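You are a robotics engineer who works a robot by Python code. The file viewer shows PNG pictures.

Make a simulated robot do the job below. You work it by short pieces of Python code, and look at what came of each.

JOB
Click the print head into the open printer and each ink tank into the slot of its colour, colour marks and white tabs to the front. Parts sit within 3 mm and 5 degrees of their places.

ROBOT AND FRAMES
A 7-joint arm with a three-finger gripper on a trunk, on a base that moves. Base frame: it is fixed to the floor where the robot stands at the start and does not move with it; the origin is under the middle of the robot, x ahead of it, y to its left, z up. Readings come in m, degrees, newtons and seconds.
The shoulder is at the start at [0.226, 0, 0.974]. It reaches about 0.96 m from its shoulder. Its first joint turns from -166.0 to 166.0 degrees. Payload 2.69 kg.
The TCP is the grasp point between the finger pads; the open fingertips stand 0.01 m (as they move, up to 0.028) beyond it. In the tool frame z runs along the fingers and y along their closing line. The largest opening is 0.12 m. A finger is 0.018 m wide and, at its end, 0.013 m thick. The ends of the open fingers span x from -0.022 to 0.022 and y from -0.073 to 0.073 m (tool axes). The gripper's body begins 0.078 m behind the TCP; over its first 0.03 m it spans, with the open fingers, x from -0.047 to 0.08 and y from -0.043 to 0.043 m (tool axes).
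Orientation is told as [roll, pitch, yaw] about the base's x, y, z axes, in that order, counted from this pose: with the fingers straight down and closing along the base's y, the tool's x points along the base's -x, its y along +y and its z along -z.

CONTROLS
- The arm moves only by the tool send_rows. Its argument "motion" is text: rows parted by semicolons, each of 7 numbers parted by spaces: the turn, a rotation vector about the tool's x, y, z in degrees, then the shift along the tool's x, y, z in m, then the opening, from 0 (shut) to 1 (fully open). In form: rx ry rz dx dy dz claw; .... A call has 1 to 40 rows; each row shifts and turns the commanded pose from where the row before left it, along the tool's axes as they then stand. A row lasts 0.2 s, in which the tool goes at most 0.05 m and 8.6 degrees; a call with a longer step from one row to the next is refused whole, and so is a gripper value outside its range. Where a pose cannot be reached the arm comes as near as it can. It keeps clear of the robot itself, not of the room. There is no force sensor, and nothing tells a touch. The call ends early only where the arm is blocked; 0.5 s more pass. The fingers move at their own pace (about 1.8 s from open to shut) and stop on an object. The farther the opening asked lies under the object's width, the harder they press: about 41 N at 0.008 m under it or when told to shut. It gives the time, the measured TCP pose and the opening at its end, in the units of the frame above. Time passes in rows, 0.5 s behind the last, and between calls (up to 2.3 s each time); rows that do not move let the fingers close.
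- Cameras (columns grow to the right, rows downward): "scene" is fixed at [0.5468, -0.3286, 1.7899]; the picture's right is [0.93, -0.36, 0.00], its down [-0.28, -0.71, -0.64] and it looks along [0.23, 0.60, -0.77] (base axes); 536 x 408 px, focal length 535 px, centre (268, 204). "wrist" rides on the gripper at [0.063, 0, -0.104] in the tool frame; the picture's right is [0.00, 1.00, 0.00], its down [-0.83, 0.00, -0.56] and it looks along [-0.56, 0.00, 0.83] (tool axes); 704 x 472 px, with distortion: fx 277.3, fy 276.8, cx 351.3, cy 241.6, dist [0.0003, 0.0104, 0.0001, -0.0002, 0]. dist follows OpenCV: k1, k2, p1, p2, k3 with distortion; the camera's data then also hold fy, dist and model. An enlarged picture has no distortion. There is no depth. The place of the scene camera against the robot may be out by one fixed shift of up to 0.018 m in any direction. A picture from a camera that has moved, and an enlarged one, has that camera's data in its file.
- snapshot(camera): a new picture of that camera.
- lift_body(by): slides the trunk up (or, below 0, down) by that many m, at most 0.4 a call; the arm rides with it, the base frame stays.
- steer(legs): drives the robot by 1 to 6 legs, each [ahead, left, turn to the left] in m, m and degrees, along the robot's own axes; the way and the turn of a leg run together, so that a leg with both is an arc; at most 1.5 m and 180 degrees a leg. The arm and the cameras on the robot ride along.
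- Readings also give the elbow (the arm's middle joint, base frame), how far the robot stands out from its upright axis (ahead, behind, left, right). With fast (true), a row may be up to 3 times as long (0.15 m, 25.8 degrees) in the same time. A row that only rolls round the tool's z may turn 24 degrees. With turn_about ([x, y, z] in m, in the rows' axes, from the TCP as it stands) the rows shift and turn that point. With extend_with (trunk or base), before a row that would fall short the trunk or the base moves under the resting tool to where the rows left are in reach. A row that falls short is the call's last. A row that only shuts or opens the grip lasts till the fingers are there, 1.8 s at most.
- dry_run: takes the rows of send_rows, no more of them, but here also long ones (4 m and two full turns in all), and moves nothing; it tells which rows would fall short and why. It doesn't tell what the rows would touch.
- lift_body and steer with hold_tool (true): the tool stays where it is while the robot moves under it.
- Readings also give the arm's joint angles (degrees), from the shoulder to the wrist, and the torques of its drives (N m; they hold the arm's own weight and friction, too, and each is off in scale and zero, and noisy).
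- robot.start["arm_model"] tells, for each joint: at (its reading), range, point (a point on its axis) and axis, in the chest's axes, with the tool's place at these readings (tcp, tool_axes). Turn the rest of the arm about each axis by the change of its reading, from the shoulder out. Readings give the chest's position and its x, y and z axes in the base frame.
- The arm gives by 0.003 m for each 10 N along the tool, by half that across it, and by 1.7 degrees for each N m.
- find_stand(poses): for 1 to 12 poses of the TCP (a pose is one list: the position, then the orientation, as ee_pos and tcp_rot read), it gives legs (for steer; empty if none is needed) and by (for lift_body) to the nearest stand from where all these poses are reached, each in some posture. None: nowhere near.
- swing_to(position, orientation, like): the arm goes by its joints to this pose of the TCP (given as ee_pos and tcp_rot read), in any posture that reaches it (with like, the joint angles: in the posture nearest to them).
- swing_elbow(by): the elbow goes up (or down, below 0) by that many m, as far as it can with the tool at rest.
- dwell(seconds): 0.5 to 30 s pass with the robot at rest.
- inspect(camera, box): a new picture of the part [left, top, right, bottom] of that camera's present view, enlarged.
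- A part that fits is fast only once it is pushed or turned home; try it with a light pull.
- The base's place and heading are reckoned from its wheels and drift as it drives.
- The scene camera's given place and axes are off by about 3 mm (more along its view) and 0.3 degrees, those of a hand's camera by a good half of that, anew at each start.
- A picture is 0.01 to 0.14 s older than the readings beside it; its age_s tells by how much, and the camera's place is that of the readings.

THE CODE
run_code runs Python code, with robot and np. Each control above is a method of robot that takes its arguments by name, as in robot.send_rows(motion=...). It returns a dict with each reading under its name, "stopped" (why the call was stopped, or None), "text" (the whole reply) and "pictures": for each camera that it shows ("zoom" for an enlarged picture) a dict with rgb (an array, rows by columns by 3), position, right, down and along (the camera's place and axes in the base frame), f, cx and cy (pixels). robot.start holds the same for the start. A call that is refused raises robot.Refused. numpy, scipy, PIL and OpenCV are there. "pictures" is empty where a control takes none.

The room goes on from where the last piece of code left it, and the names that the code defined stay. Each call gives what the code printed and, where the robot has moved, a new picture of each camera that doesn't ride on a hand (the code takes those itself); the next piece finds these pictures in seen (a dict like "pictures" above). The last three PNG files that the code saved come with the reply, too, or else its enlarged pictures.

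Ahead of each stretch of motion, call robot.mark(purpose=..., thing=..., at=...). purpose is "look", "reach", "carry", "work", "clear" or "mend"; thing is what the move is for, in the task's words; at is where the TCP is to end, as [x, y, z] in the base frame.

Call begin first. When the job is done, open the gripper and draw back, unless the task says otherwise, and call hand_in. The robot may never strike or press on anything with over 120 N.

Request:
begin()

```text
The code runs in /workdir/runs/start0.
t: 0.0
ee_pos: [0.487, -0.1791, 0.9992]
tcp_rot: [0.0, -0.1, 0.0]
gripper_width: 0.1199
joint angles: [98.8, 104.5, -52.5, 122.2, 124.4, -111.4, 35.0]
joint torques: [-0.45, 14.33, 7.1, -3.61, 0.13, -0.07, -0.24]
elbow: [0.2022, -0.3447, 1.0839]
trunk travel left (down, up): [-0.551, 0.062]
robot x, y, heading: [0.0007, 0.0008, -0.1]
stands out: [0.537, 0.306, 0.306, 0.419]
chest position: [0.1261, -0.0007, 0.9746]
chest axes: [[1.0, 0.0, 0.0], [0.0, 1.0, 0.0], [0.0, 0.0, 1.0]]
at 0 s; pictures: scene
```

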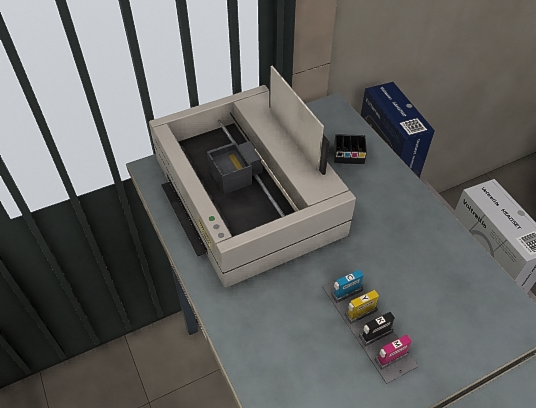

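```python
from PIL import Image
import json
print(robot.start.keys())
for k,v in robot.start.items():
    if k not in('pictures','text'): print(k,v)
p=robot.start['pictures']['scene']
print({k:v for k,v in p.items() if k!='rgb'})
def save(p,name): Image.fromarray(np.asarray(p['rgb']).astype(np.uint8)).save(name)
z1=robot.inspect(camera='scene',box=[190,125,290,205]); 
z2=robot.inspect(camera='scene',box=[315,120,385,175]); 
z3=robot.inspect(camera='scene',box=[310,260,430,390]); 
for z in (z1,z2,z3):
    print({k:(v if k!='rgb' else v.shape) for k,v in z['pictures']['zoom'].items()})
```

```text
dict_keys(['stopped', 'text', 't', 'ee_pos', 'tcp_rot', 'gripper_width', 'joint angles', 'joint torques', 'elbow', 'trunk travel left (down, up)', 'robot x, y, heading', 'stands out', 'chest position', 'chest axes', 'pictures', 'arm_model'])
stopped None
t 0.0
ee_pos [0.487, -0.1791, 0.9992]
tcp_rot [0.0, -0.1, 0.0]
gripper_width 0.1199
joint angles [98.8, 104.5, -52.5, 122.2, 124.4, -111.4, 35.0]
joint torques [-0.45, 14.33, 7.1, -3.61, 0.13, -0.07, -0.24]
elbow [0.2022, -0.3447, 1.0839]
trunk travel left (down, up) [-0.551, 0.062]
robot x, y, heading [0.0007, 0.0008, -0.1]
stands out [0.537, 0.306, 0.306, 0.419]
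chest position [0.1261, -0.0007, 0.9746]
chest axes [[1.0, 0.0, 0.0], [0.0, 1.0, 0.0], [0.0, 0.0, 1.0]]
arm_model {'at': [98.83, 104.52, -52.51, 122.23, 124.41, -111.37, 35.04], 'range': [[-164.0, 164.0], [-66.0, 124.0], [-147.0, 147.0], [2.0, 147.0], [-164.0, 164.0], [-115.0, 115.0], [-172.0, 172.0]], 'point': [[0.1, 0.0, 0.1], [0.1, 0.0, 0.0], [0.0839, -0.1033, 0.0271], [0.075, -0.3434, 0.111], [0.1736, -0.3098, 0.1716], [0.3602, -0.1789, 0.2609], [0.3602, -0.1789, 0.1909]], 'axis': [[0.0, 0.0, -1.0], [-0.9881, 0.1535, 0.0], [-0.1486, -0.9566, 0.2507], [-0.5709, 0.29, 0.7681], [0.7623, 0.5346, 0.3647], [0.5741, -0.8188, 0.0002], [0.0004, 0.0, -1.0]], 'slides': [False, False, False, False, False, False, False], 'tcp': [0.3603, -0.1789, 0.0255], 'tool_axes': [[-1.0, 0.0001, -0.0004], [0.0001, 1.0, 0.0], [0.0004, 0.0, -1.0]]}
{'position': array([ 0.5468, -0.3286,  1.7899]), 'right': array([ 0.9328, -0.3604,  0.    ]), 'down': array([-0.2761, -0.7146, -0.6427]), 'along': array([ 0.2316,  0.5995, -0.7661]), 'f': 535.2, 'cx': 268.0, 'cy': 204.0, 'age_s': 0.032}
{'position': array([ 0.5468, -0.3286,  1.7899]), 'right': array([ 0.9328, -0.3604,  0.    ]), 'down': array([-0.2761, -0.7146, -0.6427]), 'along': array([ 0.2316,  0.5995, -0.7661]), 'f': 2729.6, 'cx': 410.8, 'cy': 402.9, 'age_s': 0.032, 'rgb': (408, 536, 3)}
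{'position': array([ 0.5468, -0.3286,  1.7899]), 'right': array([ 0.9328, -0.3604,  0.    ]), 'down': array([-0.2761, -0.7146, -0.6427]), 'along': array([ 0.2316,  0.5995, -0.7661]), 'f': 3970.4, 'cx': -340.3, 'cy': 623.1, 'age_s': 0.032, 'rgb': (408, 536, 3)}
{'position': array([ 0.5468, -0.3286,  1.7899]), 'right': array([ 0.9328, -0.3604,  0.    ]), 'down': array([-0.2761, -0.7146, -0.6427]), 'along': array([ 0.2316,  0.5995, -0.7661]), 'f': 1679.8, 'cx': -52.1, 'cy': -175.8, 'age_s': 0.032, 'rgb': (408, 536, 3)}
at 0 s; pictures: 002_zoom.png, 003_zoom.png, 004_zoom.png
```

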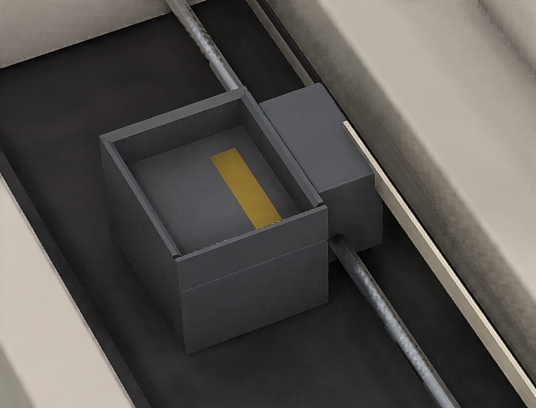

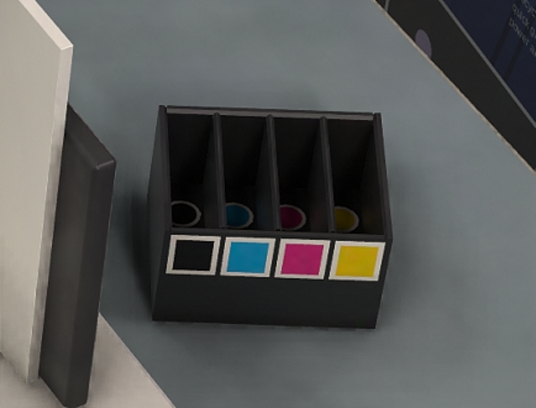

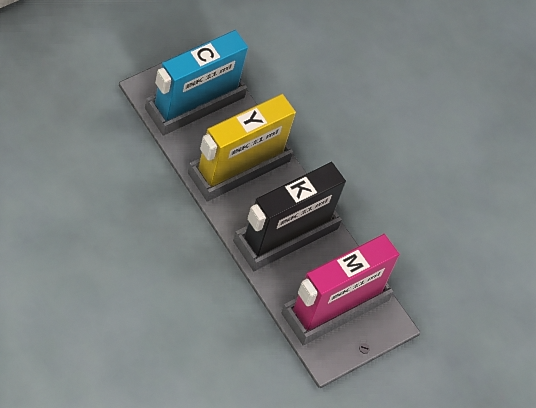

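```python
w0=robot.snapshot(camera='wrist'); pw0=w0['pictures']['wrist']
print({k:(v if k!='rgb' else v.shape) for k,v in pw0.items()})
save(pw0,'w0.png')
z4=robot.inspect(camera='scene',box=[130,50,390,300]); save(z4['pictures']['zoom'],'z4.png')
s0=robot.start['pictures']['scene']
Image.fromarray(s0['rgb']).resize((1608,1224),Image.LANCZOS).save('s0.png')
```

```text
{'position': array([ 0.4228, -0.1788,  1.1045]), 'right': array([-4.6e-03,  1.0e+00,  5.0e-04]), 'down': array([0.8304, 0.0035, 0.5572]), 'along': array([ 0.5571,  0.0029, -0.8304]), 'f': 277.3, 'cx': 351.3, 'cy': 241.6, 'fy': 276.8, 'dist': array([ 0.0003,  0.0104,  0.0001, -0.0002,  0.    ]), 'model': 'radial', 'age_s': 0.019, 'rgb': (472, 704, 3)}
at 0 s; pictures: w0.png, z4.png, s0.png
```

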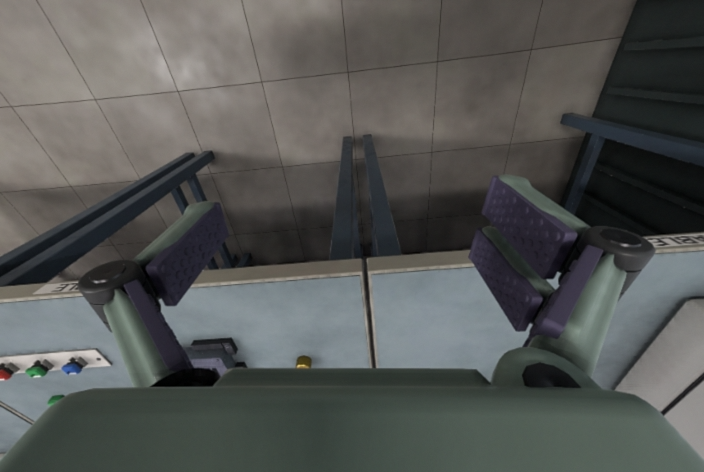

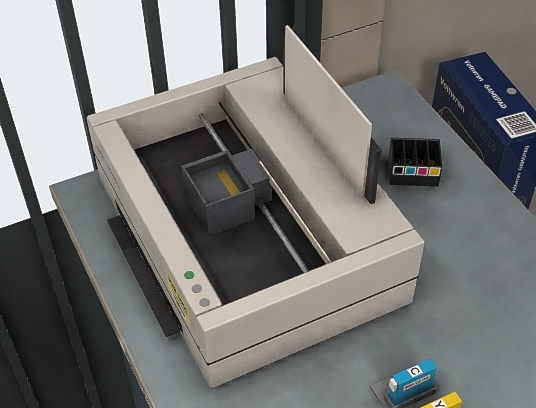

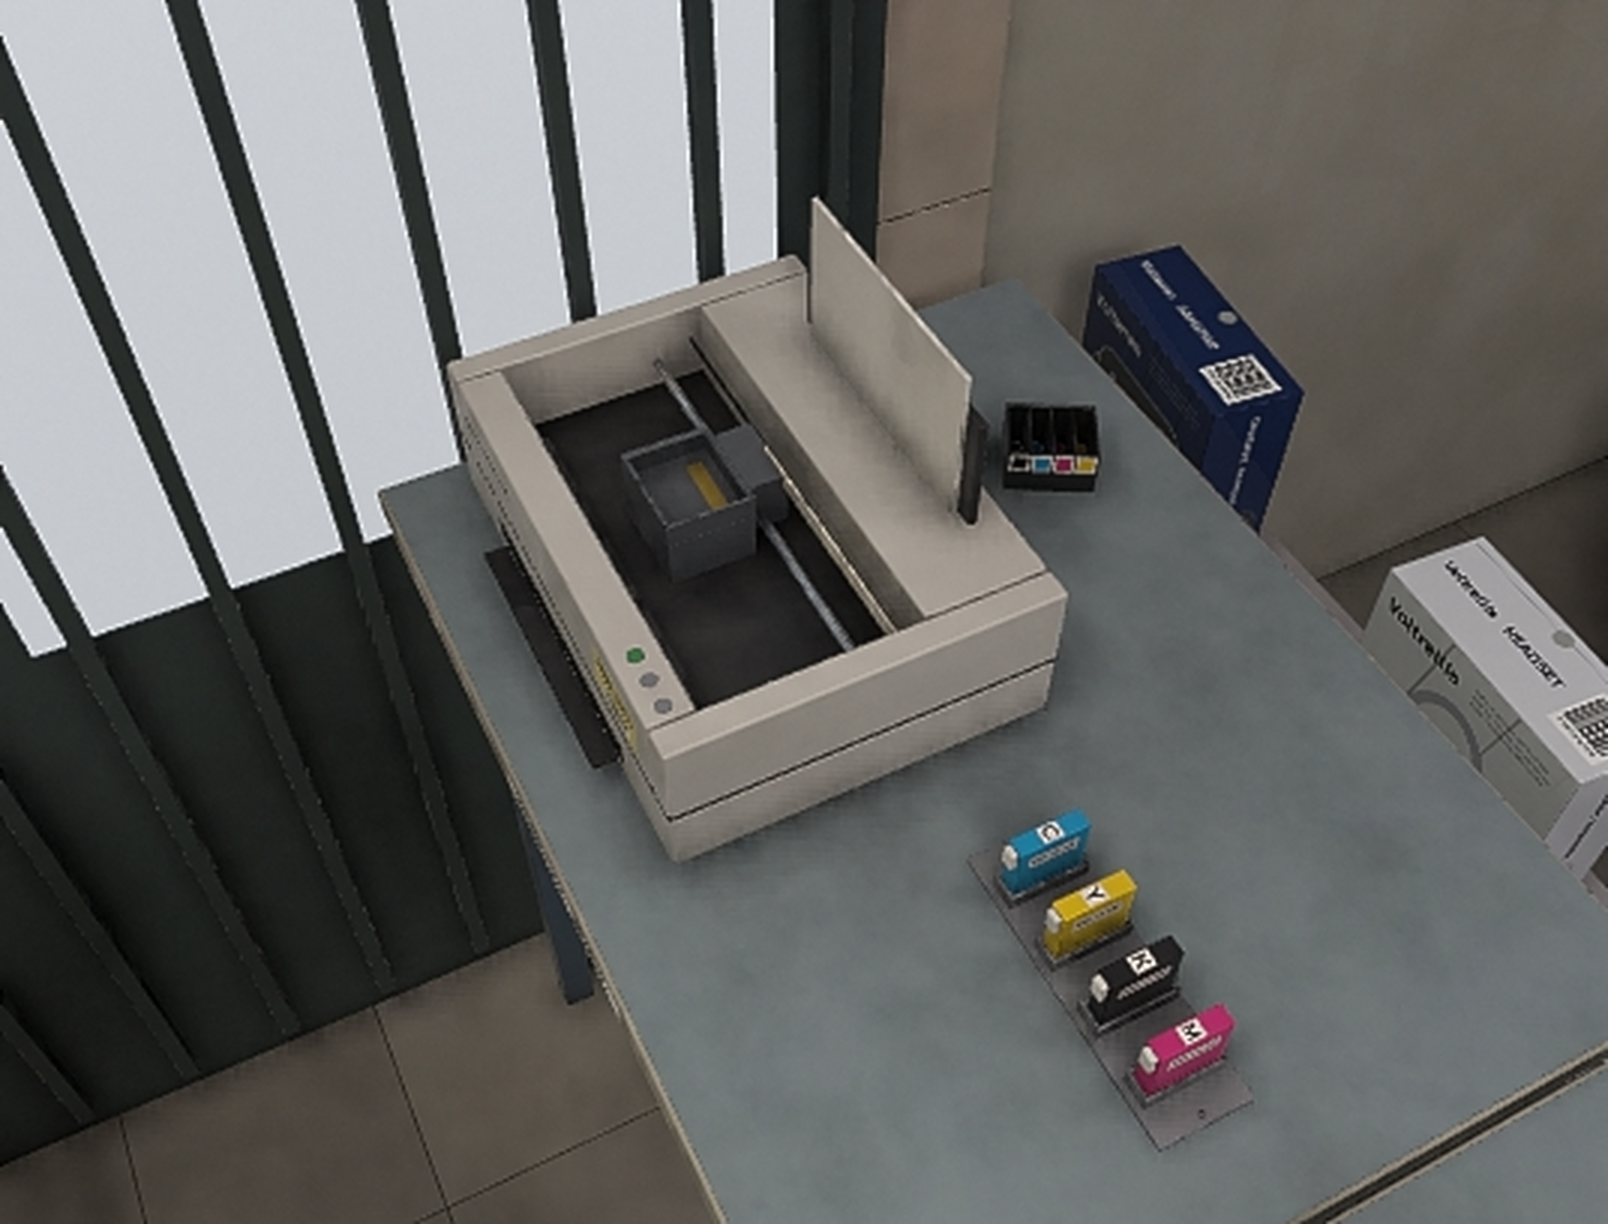

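```python
import cv2
from scipy.spatial.transform import Rotation as Rot
from scipy.optimize import least_squares
def ray(p,u,v):
    if 'dist' in p and p.get('dist') is not None:
        K=np.array([[p['f'],0,p['cx']],[0,p.get('fy',p['f']),p['cy']],[0,0,1]])
        x,y=cv2.undistortPoints(np.array([[[u,v]]],float),K,np.array(p['dist'],float))[0,0]
    else:
        x=(u-p['cx'])/p['f']; y=(v-p['cy'])/p.get('fy',p['f'])
    d=np.array(p['along'])+x*np.array(p['right'])+y*np.array(p['down'])
    return np.array(p['position'],float), d/np.linalg.norm(d)
def onz(p,u,v,z):
    o,d=ray(p,u,v); return o+d*(z-o[2])/d[2]
def proj(p,P):
    P=np.atleast_2d(np.array(P,float))-np.array(p['position'])
    x=P@np.array(p['right']);y=P@np.array(p['down']);z=P@np.array(p['along'])
    x=x/z;y=y/z
    if p.get('dist') is not None:
        k1,k2,p1,p2,k3=p['dist']; r2=x*x+y*y; s=1+k1*r2+k2*r2*r2+k3*r2**3
        x,y=x*s+2*p1*x*y+p2*(r2+2*x*x), y*s+p1*(r2+2*y*y)+2*p2*x*y
    return np.stack([p['cx']+p['f']*x,p['cy']+p.get('fy',p['f'])*y],1)
np.set_printoptions(precision=4,suppress=True,linewidth=150)
for z in (0.70,0.75,0.8,0.85):
    print(z)
    print(' wrist edge',onz(pw0,366,258,z),onz(pw0,560,243,z),onz(pw0,130,276,z),' seam',onz(pw0,372,365,z))
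    print(' scene edge',onz(s0,127,165,z),onz(s0,242,407,z),' seam',onz(s0,535,351,z),onz(s0,437,407,z))
```

```text
0.7
 wrist edge [ 0.7303 -0.1503  0.7   ] [0.6955 0.1895 0.7   ] [ 0.775  -0.5986  0.7   ]  seam [ 1.0668 -0.1238  0.7   ]
 scene edge [0.5558 0.8026 0.7   ] [0.6348 0.0448 0.7   ]  seam [ 1.265  -0.0703  0.7   ] [ 1.0016 -0.0969  0.7   ]
0.75
 wrist edge [ 0.6922 -0.1538  0.75  ] [0.6618 0.144  0.75  ] [ 0.7315 -0.5467  0.75  ]  seam [ 0.9872 -0.1306  0.75  ]
 scene edge [0.5554 0.7507 0.75  ] [0.6308 0.0276 0.75  ]  seam [ 1.232  -0.0821  0.75  ] [ 0.9808 -0.1076  0.75  ]
0.8
 wrist edge [ 0.6542 -0.1574  0.8   ] [0.6281 0.0985 0.8   ] [ 0.6879 -0.4948  0.8   ]  seam [ 0.9076 -0.1374  0.8   ]
 scene edge [0.555  0.6988 0.8   ] [0.6267 0.0105 0.8   ]  seam [ 1.1991 -0.094   0.8   ] [ 0.9599 -0.1182  0.8   ]
0.85
 wrist edge [ 0.6162 -0.1609  0.85  ] [0.5944 0.0529 0.85  ] [ 0.6444 -0.4429  0.85  ]  seam [ 0.828  -0.1442  0.85  ]
 scene edge [0.5546 0.6469 0.85  ] [ 0.6227 -0.0066  0.85  ]  seam [ 1.1661 -0.1058  0.85  ] [ 0.939  -0.1288  0.85  ]
at 0 s; pictures: none, as the robot has not moved
```

```python
Z1=z1['pictures']['zoom'];Z2=z2['pictures']['zoom'];Z3=z3['pictures']['zoom'];Z4=z4['pictures']['zoom']
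def height(p,base,top,z0):
    B=onz(p,*base,z0); o,d=ray(p,*top)
    t=((B[:2]-o[:2])@d[:2])/(d[:2]@d[:2]); P=o+t*d
    return B,P
zt=0.815
print('head FL',height(Z2,(153,320),(163,231),zt))
print('head FR',height(Z2,(376,328),(392,236),zt))
h=height(Z2,(376,328),(392,236),zt)[1][2]
for q in [(163,231),(392,236),(381,113),(160,105)]: print(onz(Z2,*q,h))
print('printer')
print(height(Z4,(210,387),(203,327),zt), height(Z4,(414,301),(424,240),zt))
hp=height(Z4,(414,301),(424,240),zt)[1][2]
for q in [(203,327),(424,240),(280,57),(87,116),(118,122),(222,302),(347,252),(223,85),(285,95),(367,197)]: print(q,onz(Z4,*q,hp))
print('lid',height(Z4,(365,197),(371,125),hp),height(Z4,(284,95),(286,26),hp))
print('rack')
for q in [(119,83),(320,387),(420,335)]: print(onz(Z3,*q,zt+0.003))
print('tank M',height(Z3,(388,296),(399,253),zt+0.015))
```

```text
head FL (array([1.0479, 0.4998, 0.815 ]), array([1.0473, 0.5001, 0.8573]))
head FR (array([1.1174, 0.4689, 0.815 ]), array([1.1168, 0.4693, 0.8587]))
[1.0466 0.4989 0.8587]
[1.1168 0.4693 0.8587]
[1.1415 0.524  0.8587]
[1.0725 0.555  0.8587]
printer
(array([0.6738, 0.2544, 0.815 ]), array([0.6739, 0.2543, 0.9491])) (array([0.9814, 0.2836, 0.815 ]), array([0.9795, 0.2849, 0.9443]))
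(203, 327) [0.6747 0.2577 0.9443]
(424, 240) [0.9795 0.2849 0.9443]
(280, 57) [0.9428 0.7012 0.9443]
(87, 116) [0.6319 0.6739 0.9443]
(118, 122) [0.6707 0.645  0.9443]
(222, 302) [0.7073 0.2844 0.9443]
(347, 252) [0.8796 0.302  0.9443]
(223, 85) [0.8386 0.6691 0.9443]
(285, 95) [0.9172 0.6139 0.9443]
(367, 197) [0.9433 0.38   0.9443]
lid (array([0.9408, 0.3809, 0.9443]), array([0.939 , 0.3819, 1.0715])) (array([0.9158, 0.6145, 0.9443]), array([0.918 , 0.6136, 1.0664]))
rack
[0.8659 0.18   0.818 ]
[ 0.8892 -0.0511  0.818 ]
[ 0.961  -0.0447  0.818 ]
tank M (array([ 0.9508, -0.02  ,  0.83  ]), array([ 0.948 , -0.0164,  0.8832]))
at 0 s; pictures: none, as the robot has not moved
```

```python
def zoom(cam,box,name=None,scale=2):
    r=robot.inspect(camera=cam,box=box); p=r['pictures']['zoom']
    if name:
        im=Image.fromarray(p['rgb']); im.resize((im.width*scale,im.height*scale),Image.BICUBIC).save(name)
    return p
ZC=zoom('scene',[198,135,282,199],'zc.png')
ZT1=zoom('scene',[318,262,402,326],'zt1.png')
ZT2=zoom('scene',[348,306,432,370],'zt2.png')
```

```text
at 0 s; pictures: zc.png, zt1.png, zt2.png
```

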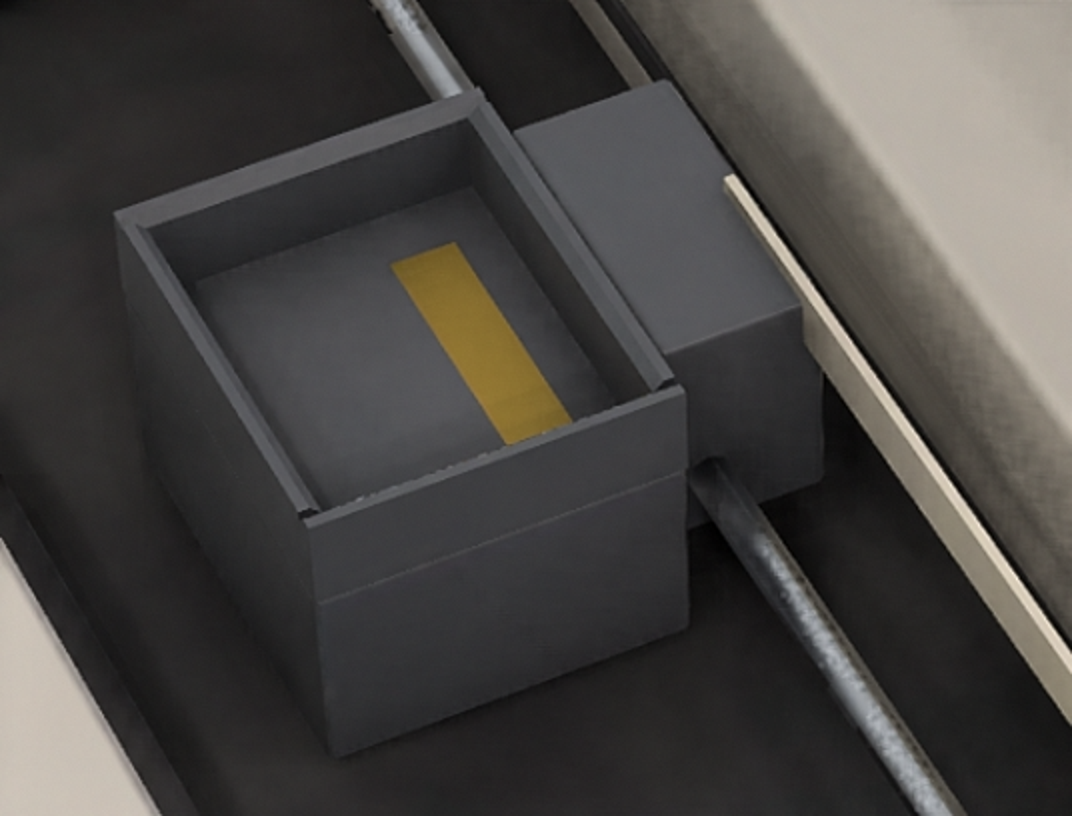

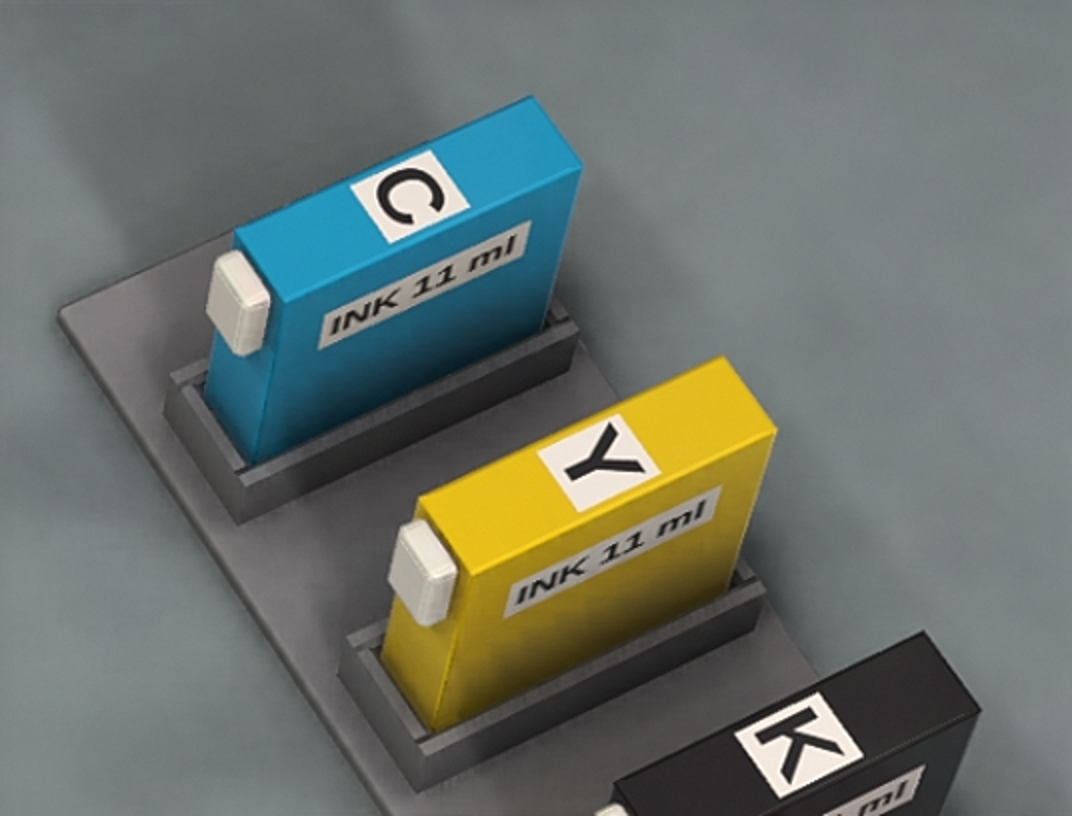

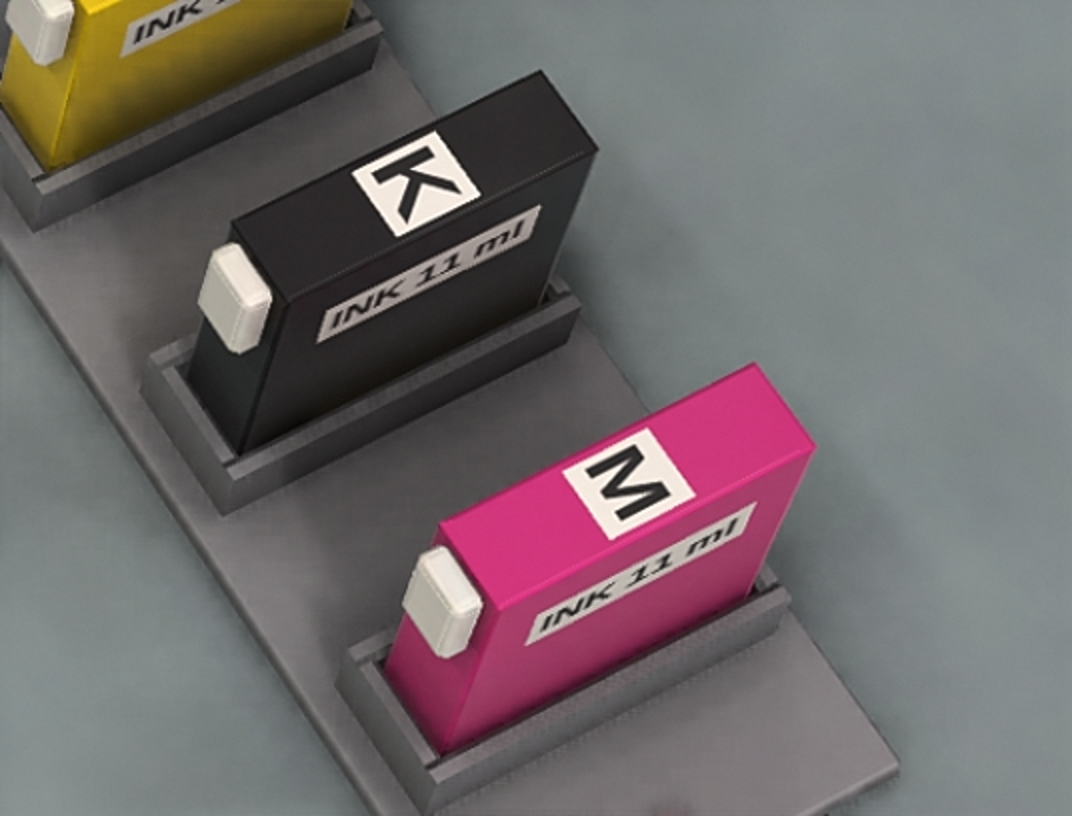

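```python
H=lambda q:((q[0]+0.5)/2-0.5,(q[1]+0.5)/2-0.5)
# tanks
print('socket',height(ZT2,H((221,515)),H((231,484)),zt+0.003))
for z in (0.872,0.878,0.884):
  print(z)
  for nm,p,cs in [('C',ZT1,[(234,231),(284,304),(582,166),(532,96)]),('Y',ZT1,[(418,498),(472,577),(777,431),(723,356)]),('K',ZT2,[(231,222),(287,302),(598,149),(541,70)]),('M',ZT2,[(439,526),(499,611),(816,447),(754,363)])]:
    P=np.array([onz(p,*H(q),z) for q in cs]); d=(P[2]+P[3]-P[0]-P[1])/2
    print(nm,P.mean(0),'L',np.linalg.norm(d).round(4),'W',np.linalg.norm((P[0]+P[3]-P[1]-P[2])/2).round(4),'yaw',np.degrees(np.arctan2(d[1],d[0])).round(1))
print('K edge',height(ZT2,H((241,455)),H((287,302)),zt+0.012))
# carriage
for z in (0.90,0.92,0.94):
    P=np.array([onz(ZC,*H(q),z) for q in [(114,213),(308,524),(685,392),(480,89)]]); d=(P[2]+P[3]-P[0]-P[1])/2
    print(z,P.mean(0),np.linalg.norm(d),np.linalg.norm((P[0]+P[3]-P[1]-P[2])/2),np.degrees(np.arctan2(d[1],d[0])))
    print('  depth',height(ZC,H((308,524)),H((319,603)),z)[1],height(ZC,H((308,524)),H((334,757)),z)[1])
ZH=zoom('scene',[318,124,384,174],'zh.png')
g=np.clip((ZH['rgb']/255.)**0.5*255,0,255).astype(np.uint8); Image.fromarray(g).resize((1072,816),Image.BICUBIC).save('zh.png')
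ZL=zoom('scene',[280,100,384,190],'zl.png')
```

```text
socket (array([0.8867, 0.0282, 0.818 ]), array([0.8867, 0.0281, 0.8287]))
0.872
C [0.9084 0.1506 0.872 ] L 0.0554 W 0.0147 yaw 5.9
Y [0.9139 0.0974 0.872 ] L 0.0555 W 0.015 yaw 5.7
K [0.9193 0.0445 0.872 ] L 0.0554 W 0.0146 yaw 5.7
M [ 0.9246 -0.0088  0.872 ] L 0.0555 W 0.0147 yaw 5.9
0.878
C [0.906  0.1475 0.878 ] L 0.0551 W 0.0146 yaw 5.9
Y [0.9115 0.0946 0.878 ] L 0.0552 W 0.0149 yaw 5.7
K [0.9168 0.0421 0.878 ] L 0.0551 W 0.0145 yaw 5.7
M [ 0.9221 -0.0109  0.878 ] L 0.0551 W 0.0146 yaw 5.9
0.884
C [0.9037 0.1444 0.884 ] L 0.0547 W 0.0145 yaw 5.9
Y [0.9091 0.0919 0.884 ] L 0.0548 W 0.0148 yaw 5.7
K [0.9144 0.0396 0.884 ] L 0.0547 W 0.0144 yaw 5.7
M [ 0.9196 -0.013   0.884 ] L 0.0547 W 0.0145 yaw 5.9
K edge (array([0.8909, 0.0324, 0.827 ]), array([0.8907, 0.0326, 0.8768]))
0.9 [0.7808 0.5299 0.9   ] 0.07423139470332736 0.08869680399960021 5.217332750049655
  depth [0.749  0.4824 0.879 ] [0.7491 0.4824 0.8367]
0.92 [0.7755 0.5106 0.92  ] 0.07256308602362559 0.0867033934141503 5.217332750049556
  depth [0.7445 0.4642 0.8995] [0.7445 0.4642 0.8582]
0.94 [0.7703 0.4913 0.94  ] 0.07089477734392384 0.08470998282870025 5.217332750049631
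  depth [0.7399 0.446  0.92  ] [0.74   0.446  0.8796]
at 0 s; pictures: zh.png, zl.png
```

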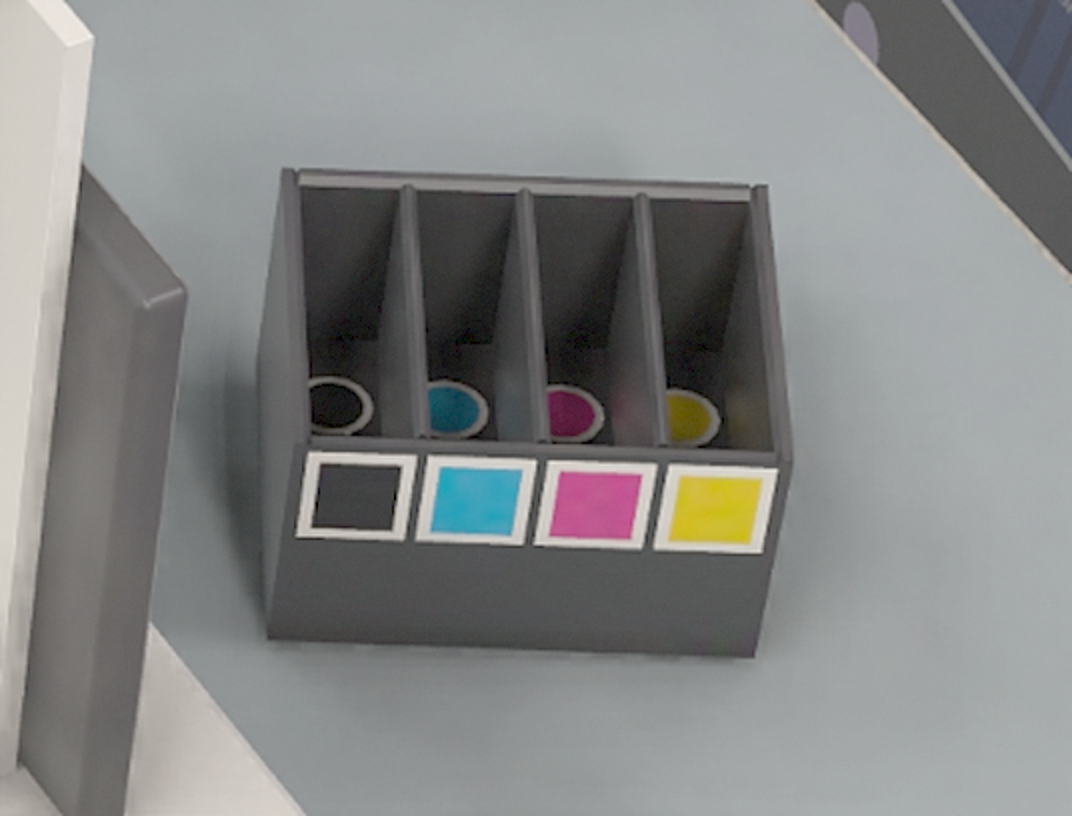

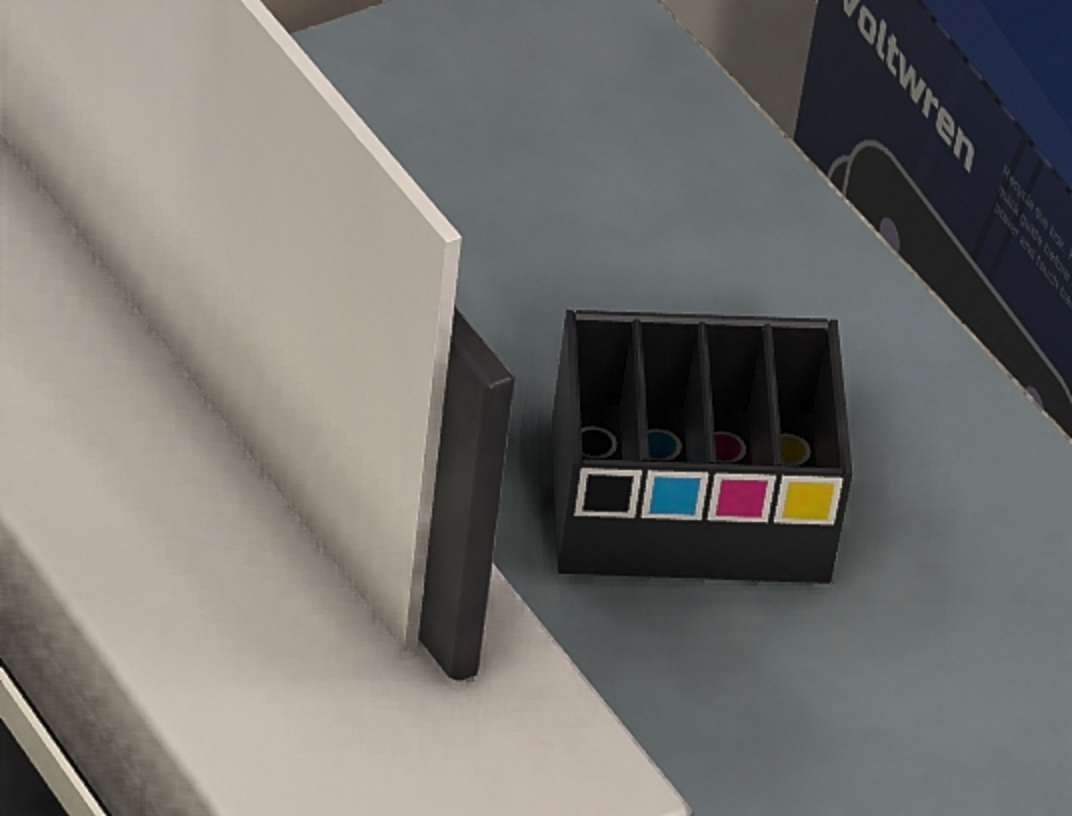

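```python
AM=robot.start['arm_model']
def fk(q,chest,cax=np.eye(3)):
    pts=[np.array(p,float) for p in AM['point']]+[np.array(AM['tcp'],float)]
    axs=[np.array(a,float)/np.linalg.norm(a) for a in AM['axis']]
    T=np.array(AM['tool_axes'],float).T
    for i in range(7):
        R=Rot.from_rotvec(axs[i]*np.radians(q[i]-AM['at'][i])).as_matrix()
        for j in range(i+1,8): pts[j]=pts[i]+R@(pts[j]-pts[i])
        for j in range(i+1,7): axs[j]=R@axs[j]
        T=R@T
    return np.array(pts)@cax+chest, cax.T@T
def elbow_for(S,W,sw,L=0.362):
    d=W-S;n=np.linalg.norm(d);u=d/n
    if n>2*L: return None
    r=np.sqrt(L*L-n*n/4); right=np.cross(u,[0,0,1]);right/=np.linalg.norm(right);up=np.cross(right,u)
    return (S+W)/2+r*(np.cos(np.radians(sw))*right+np.sin(np.radians(sw))*up)
def segd(a,b,c,d):
    t=np.linspace(0,1,60)[:,None];A=a+t*(b-a);B=c+t*(d-c)
    return np.min(np.linalg.norm(A[:,None]-B[None],axis=2))
lidA=np.array([0.942,0.38,1.072]);lidB=np.array([0.918,0.615,1.072]);sup=np.array([0.965,0.37,1.03])
cam=s0['position'];car=np.array([0.76,0.50,0.93])
for S in [(0.54,0.24),(0.56,0.18),(0.58,0.12),(0.58,0.16),(0.60,0.10),(0.56,0.12)]:
    S=np.array([*S,1.034]);out=[]
    W=np.array([1.094,0.512,1.088])
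    for sw in (15,30,45,70):
        E=elbow_for(S,W,sw);a=segd(E,W,lidA,lidB)
        W2=np.array([0.778,0.52,1.21]);E2=elbow_for(S,W2,sw)
        out.append(f"sw{sw}: lid {a:.3f} los {min(segd(S,E2,cam,car),segd(E2,W2,cam,car)):.3f}")
    print(S,round(np.linalg.norm(W-S),3),out)
print(robot.find_stand(poses=[[1.094,0.512,0.85,0,0,67],[0.778,0.52,0.92,0,0,5.5],[0.922,-0.011,0.87,0,0,5.8],[0.778,0.52,1.05,0,0,5.5]])['text'])
print(robot.dry_run(motion="0 0 0 -0.1 0 0 1; 0 0 0 0 0.1 0 1")['text'])
```

```text
[0.54  0.24  1.034] 0.62 ['sw15: lid 0.060 los 0.085', 'sw30: lid 0.067 los 0.057', 'sw45: lid 0.078 los 0.017', 'sw70: lid 0.091 los 0.072']
[0.56  0.18  1.034] 0.631 ['sw15: lid 0.071 los 0.109', 'sw30: lid 0.075 los 0.084', 'sw45: lid 0.080 los 0.048', 'sw70: lid 0.090 los 0.032']
[0.58  0.12  1.034] 0.649 ['sw15: lid 0.078 los 0.134', 'sw30: lid 0.079 los 0.111', 'sw45: lid 0.081 los 0.078', 'sw70: lid 0.086 los 0.005']
[0.58  0.16  1.034] 0.625 ['sw15: lid 0.082 los 0.120', 'sw30: lid 0.084 los 0.097', 'sw45: lid 0.088 los 0.065', 'sw70: lid 0.094 los 0.012']
[0.6   0.1   1.034] 0.646 ['sw15: lid 0.088 los 0.147', 'sw30: lid 0.088 los 0.125', 'sw45: lid 0.088 los 0.094', 'sw70: lid 0.090 los 0.024']
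[0.56  0.12  1.034] 0.665 ['sw15: lid 0.065 los 0.130', 'sw30: lid 0.067 los 0.103', 'sw45: lid 0.070 los 0.069', 'sw70: lid 0.076 los 0.011']
legs: [[0.375, 0.225, 0.0]]
by: 0.0
every row is in reach
at 0 s; pictures: scene
```

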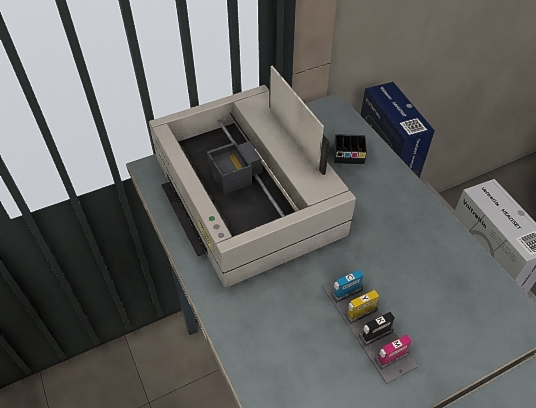

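```python
def show(r):
    print({k:r[k] for k in ('stopped','t','ee_pos','tcp_rot','gripper_width','joint angles','joint torques','elbow','chest position','robot x, y, heading') if k in r})
robot.mark(purpose='reach',thing='print head',at=[0.837,-0.019,1.057])
r=robot.lift_body(by=0.058); show(r)
r=robot.steer(legs=[[0.35,0.16,0]]); show(r); print(r['text'])
W1=robot.snapshot(camera='wrist')['pictures']['wrist']
Image.fromarray(W1['rgb']).resize((1408,944),Image.BICUBIC).save('w1.png')
```

```text
{'stopped': None, 't': 1.3, 'ee_pos': [0.4871, -0.1801, 1.0573], 'tcp_rot': [0.0, -0.1, 0.0], 'gripper_width': 0.1199, 'joint angles': [98.8, 104.3, -52.6, 122.5, 124.2, -111.3, 35.1], 'joint torques': [-0.64, 14.89, 7.32, -3.74, 0.23, -0.16, -0.26], 'elbow': [0.2018, -0.3431, 1.145], 'chest position': [0.1251, -0.0003, 1.0343], 'robot x, y, heading': [0.0007, 0.0008, -0.1]}
{'stopped': None, 't': 4.0, 'ee_pos': [0.8431, -0.0251, 1.0571], 'tcp_rot': [0.0, 0.0, -0.7], 'gripper_width': 0.1199, 'joint angles': [98.8, 104.3, -52.6, 122.4, 124.3, -111.4, 35.1], 'joint torques': [-0.47, 14.12, 7.01, -3.61, 0.13, -0.04, -0.22], 'elbow': [0.5557, -0.1849, 1.1424], 'chest position': [0.4844, 0.1577, 1.0332], 'robot x, y, heading': [0.3556, 0.1566, -0.8]}
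t: 4.0
ee_pos: [0.8431, -0.0251, 1.0571]
tcp_rot: [0.0, 0.0, -0.7]
gripper_width: 0.1199
joint angles: [98.8, 104.3, -52.6, 122.4, 124.3, -111.4, 35.1]
joint torques: [-0.47, 14.12, 7.01, -3.61, 0.13, -0.04, -0.22]
elbow: [0.5557, -0.1849, 1.1424]
trunk travel left (down, up): [-0.611, 0.002]
robot x, y, heading: [0.3556, 0.1566, -0.8]
stands out: [0.537, 0.306, 0.306, 0.419]
chest position: [0.4844, 0.1577, 1.0332]
chest axes: [[0.9999, -0.0117, -0.0003], [0.0117, 0.9999, -0.0001], [0.0003, 0.0001, 1.0]]
at 4 s; pictures: scene, w1.png
```

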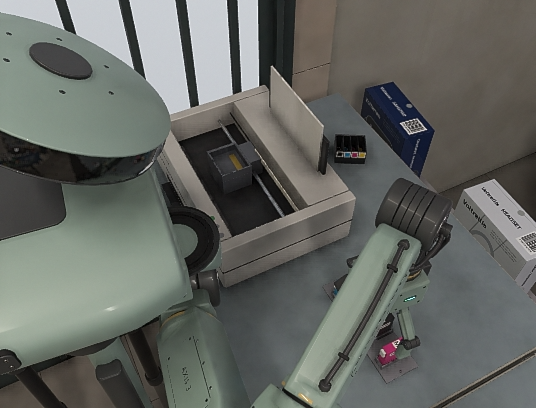

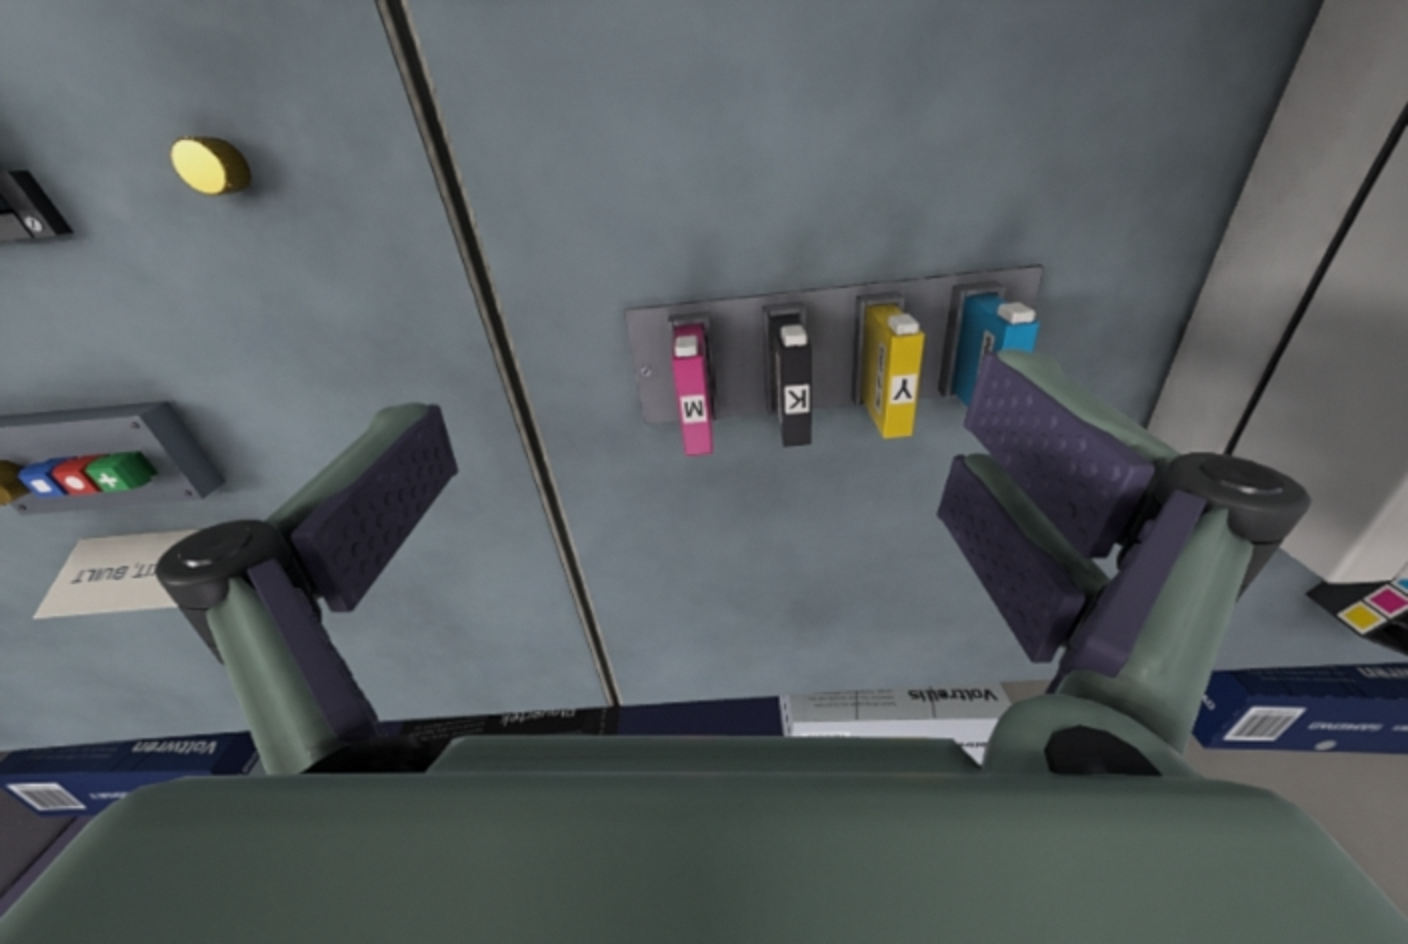

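```python
R1=r
W1a=zoom('wrist',[305,130,425,235],'a.png')
W1b=zoom('wrist',[415,120,535,225],'b.png')
W1c=zoom('wrist',[610,255,704,345],'c.png')
print({k:(v if k!='rgb' else v.shape) for k,v in W1.items()})
print({k:(v if k!='rgb' else v.shape) for k,v in W1a.items()})
```

```text
{'position': array([ 0.7785, -0.0259,  1.1617]), 'right': array([0.0086, 1.    , 0.0022]), 'down': array([ 0.8314, -0.0083,  0.5555]), 'along': array([ 0.5555, -0.003 , -0.8316]), 'f': 277.3, 'cx': 351.3, 'cy': 241.6, 'fy': 276.8, 'dist': array([ 0.0003,  0.0104,  0.0001, -0.0002,  0.    ]), 'model': 'radial', 'age_s': 0.024, 'rgb': (472, 704, 3)}
{'position': array([ 0.7785, -0.0259,  1.1617]), 'right': array([0.0086, 1.    , 0.0022]), 'down': array([ 0.8314, -0.0083,  0.5555]), 'along': array([ 0.5555, -0.003 , -0.8316]), 'f': 1248.5, 'cx': 290.1, 'cy': 503.3, 'age_s': 0.024, 'rgb': (474, 704, 3)}
at 4 s; pictures: a.png, b.png, c.png
```

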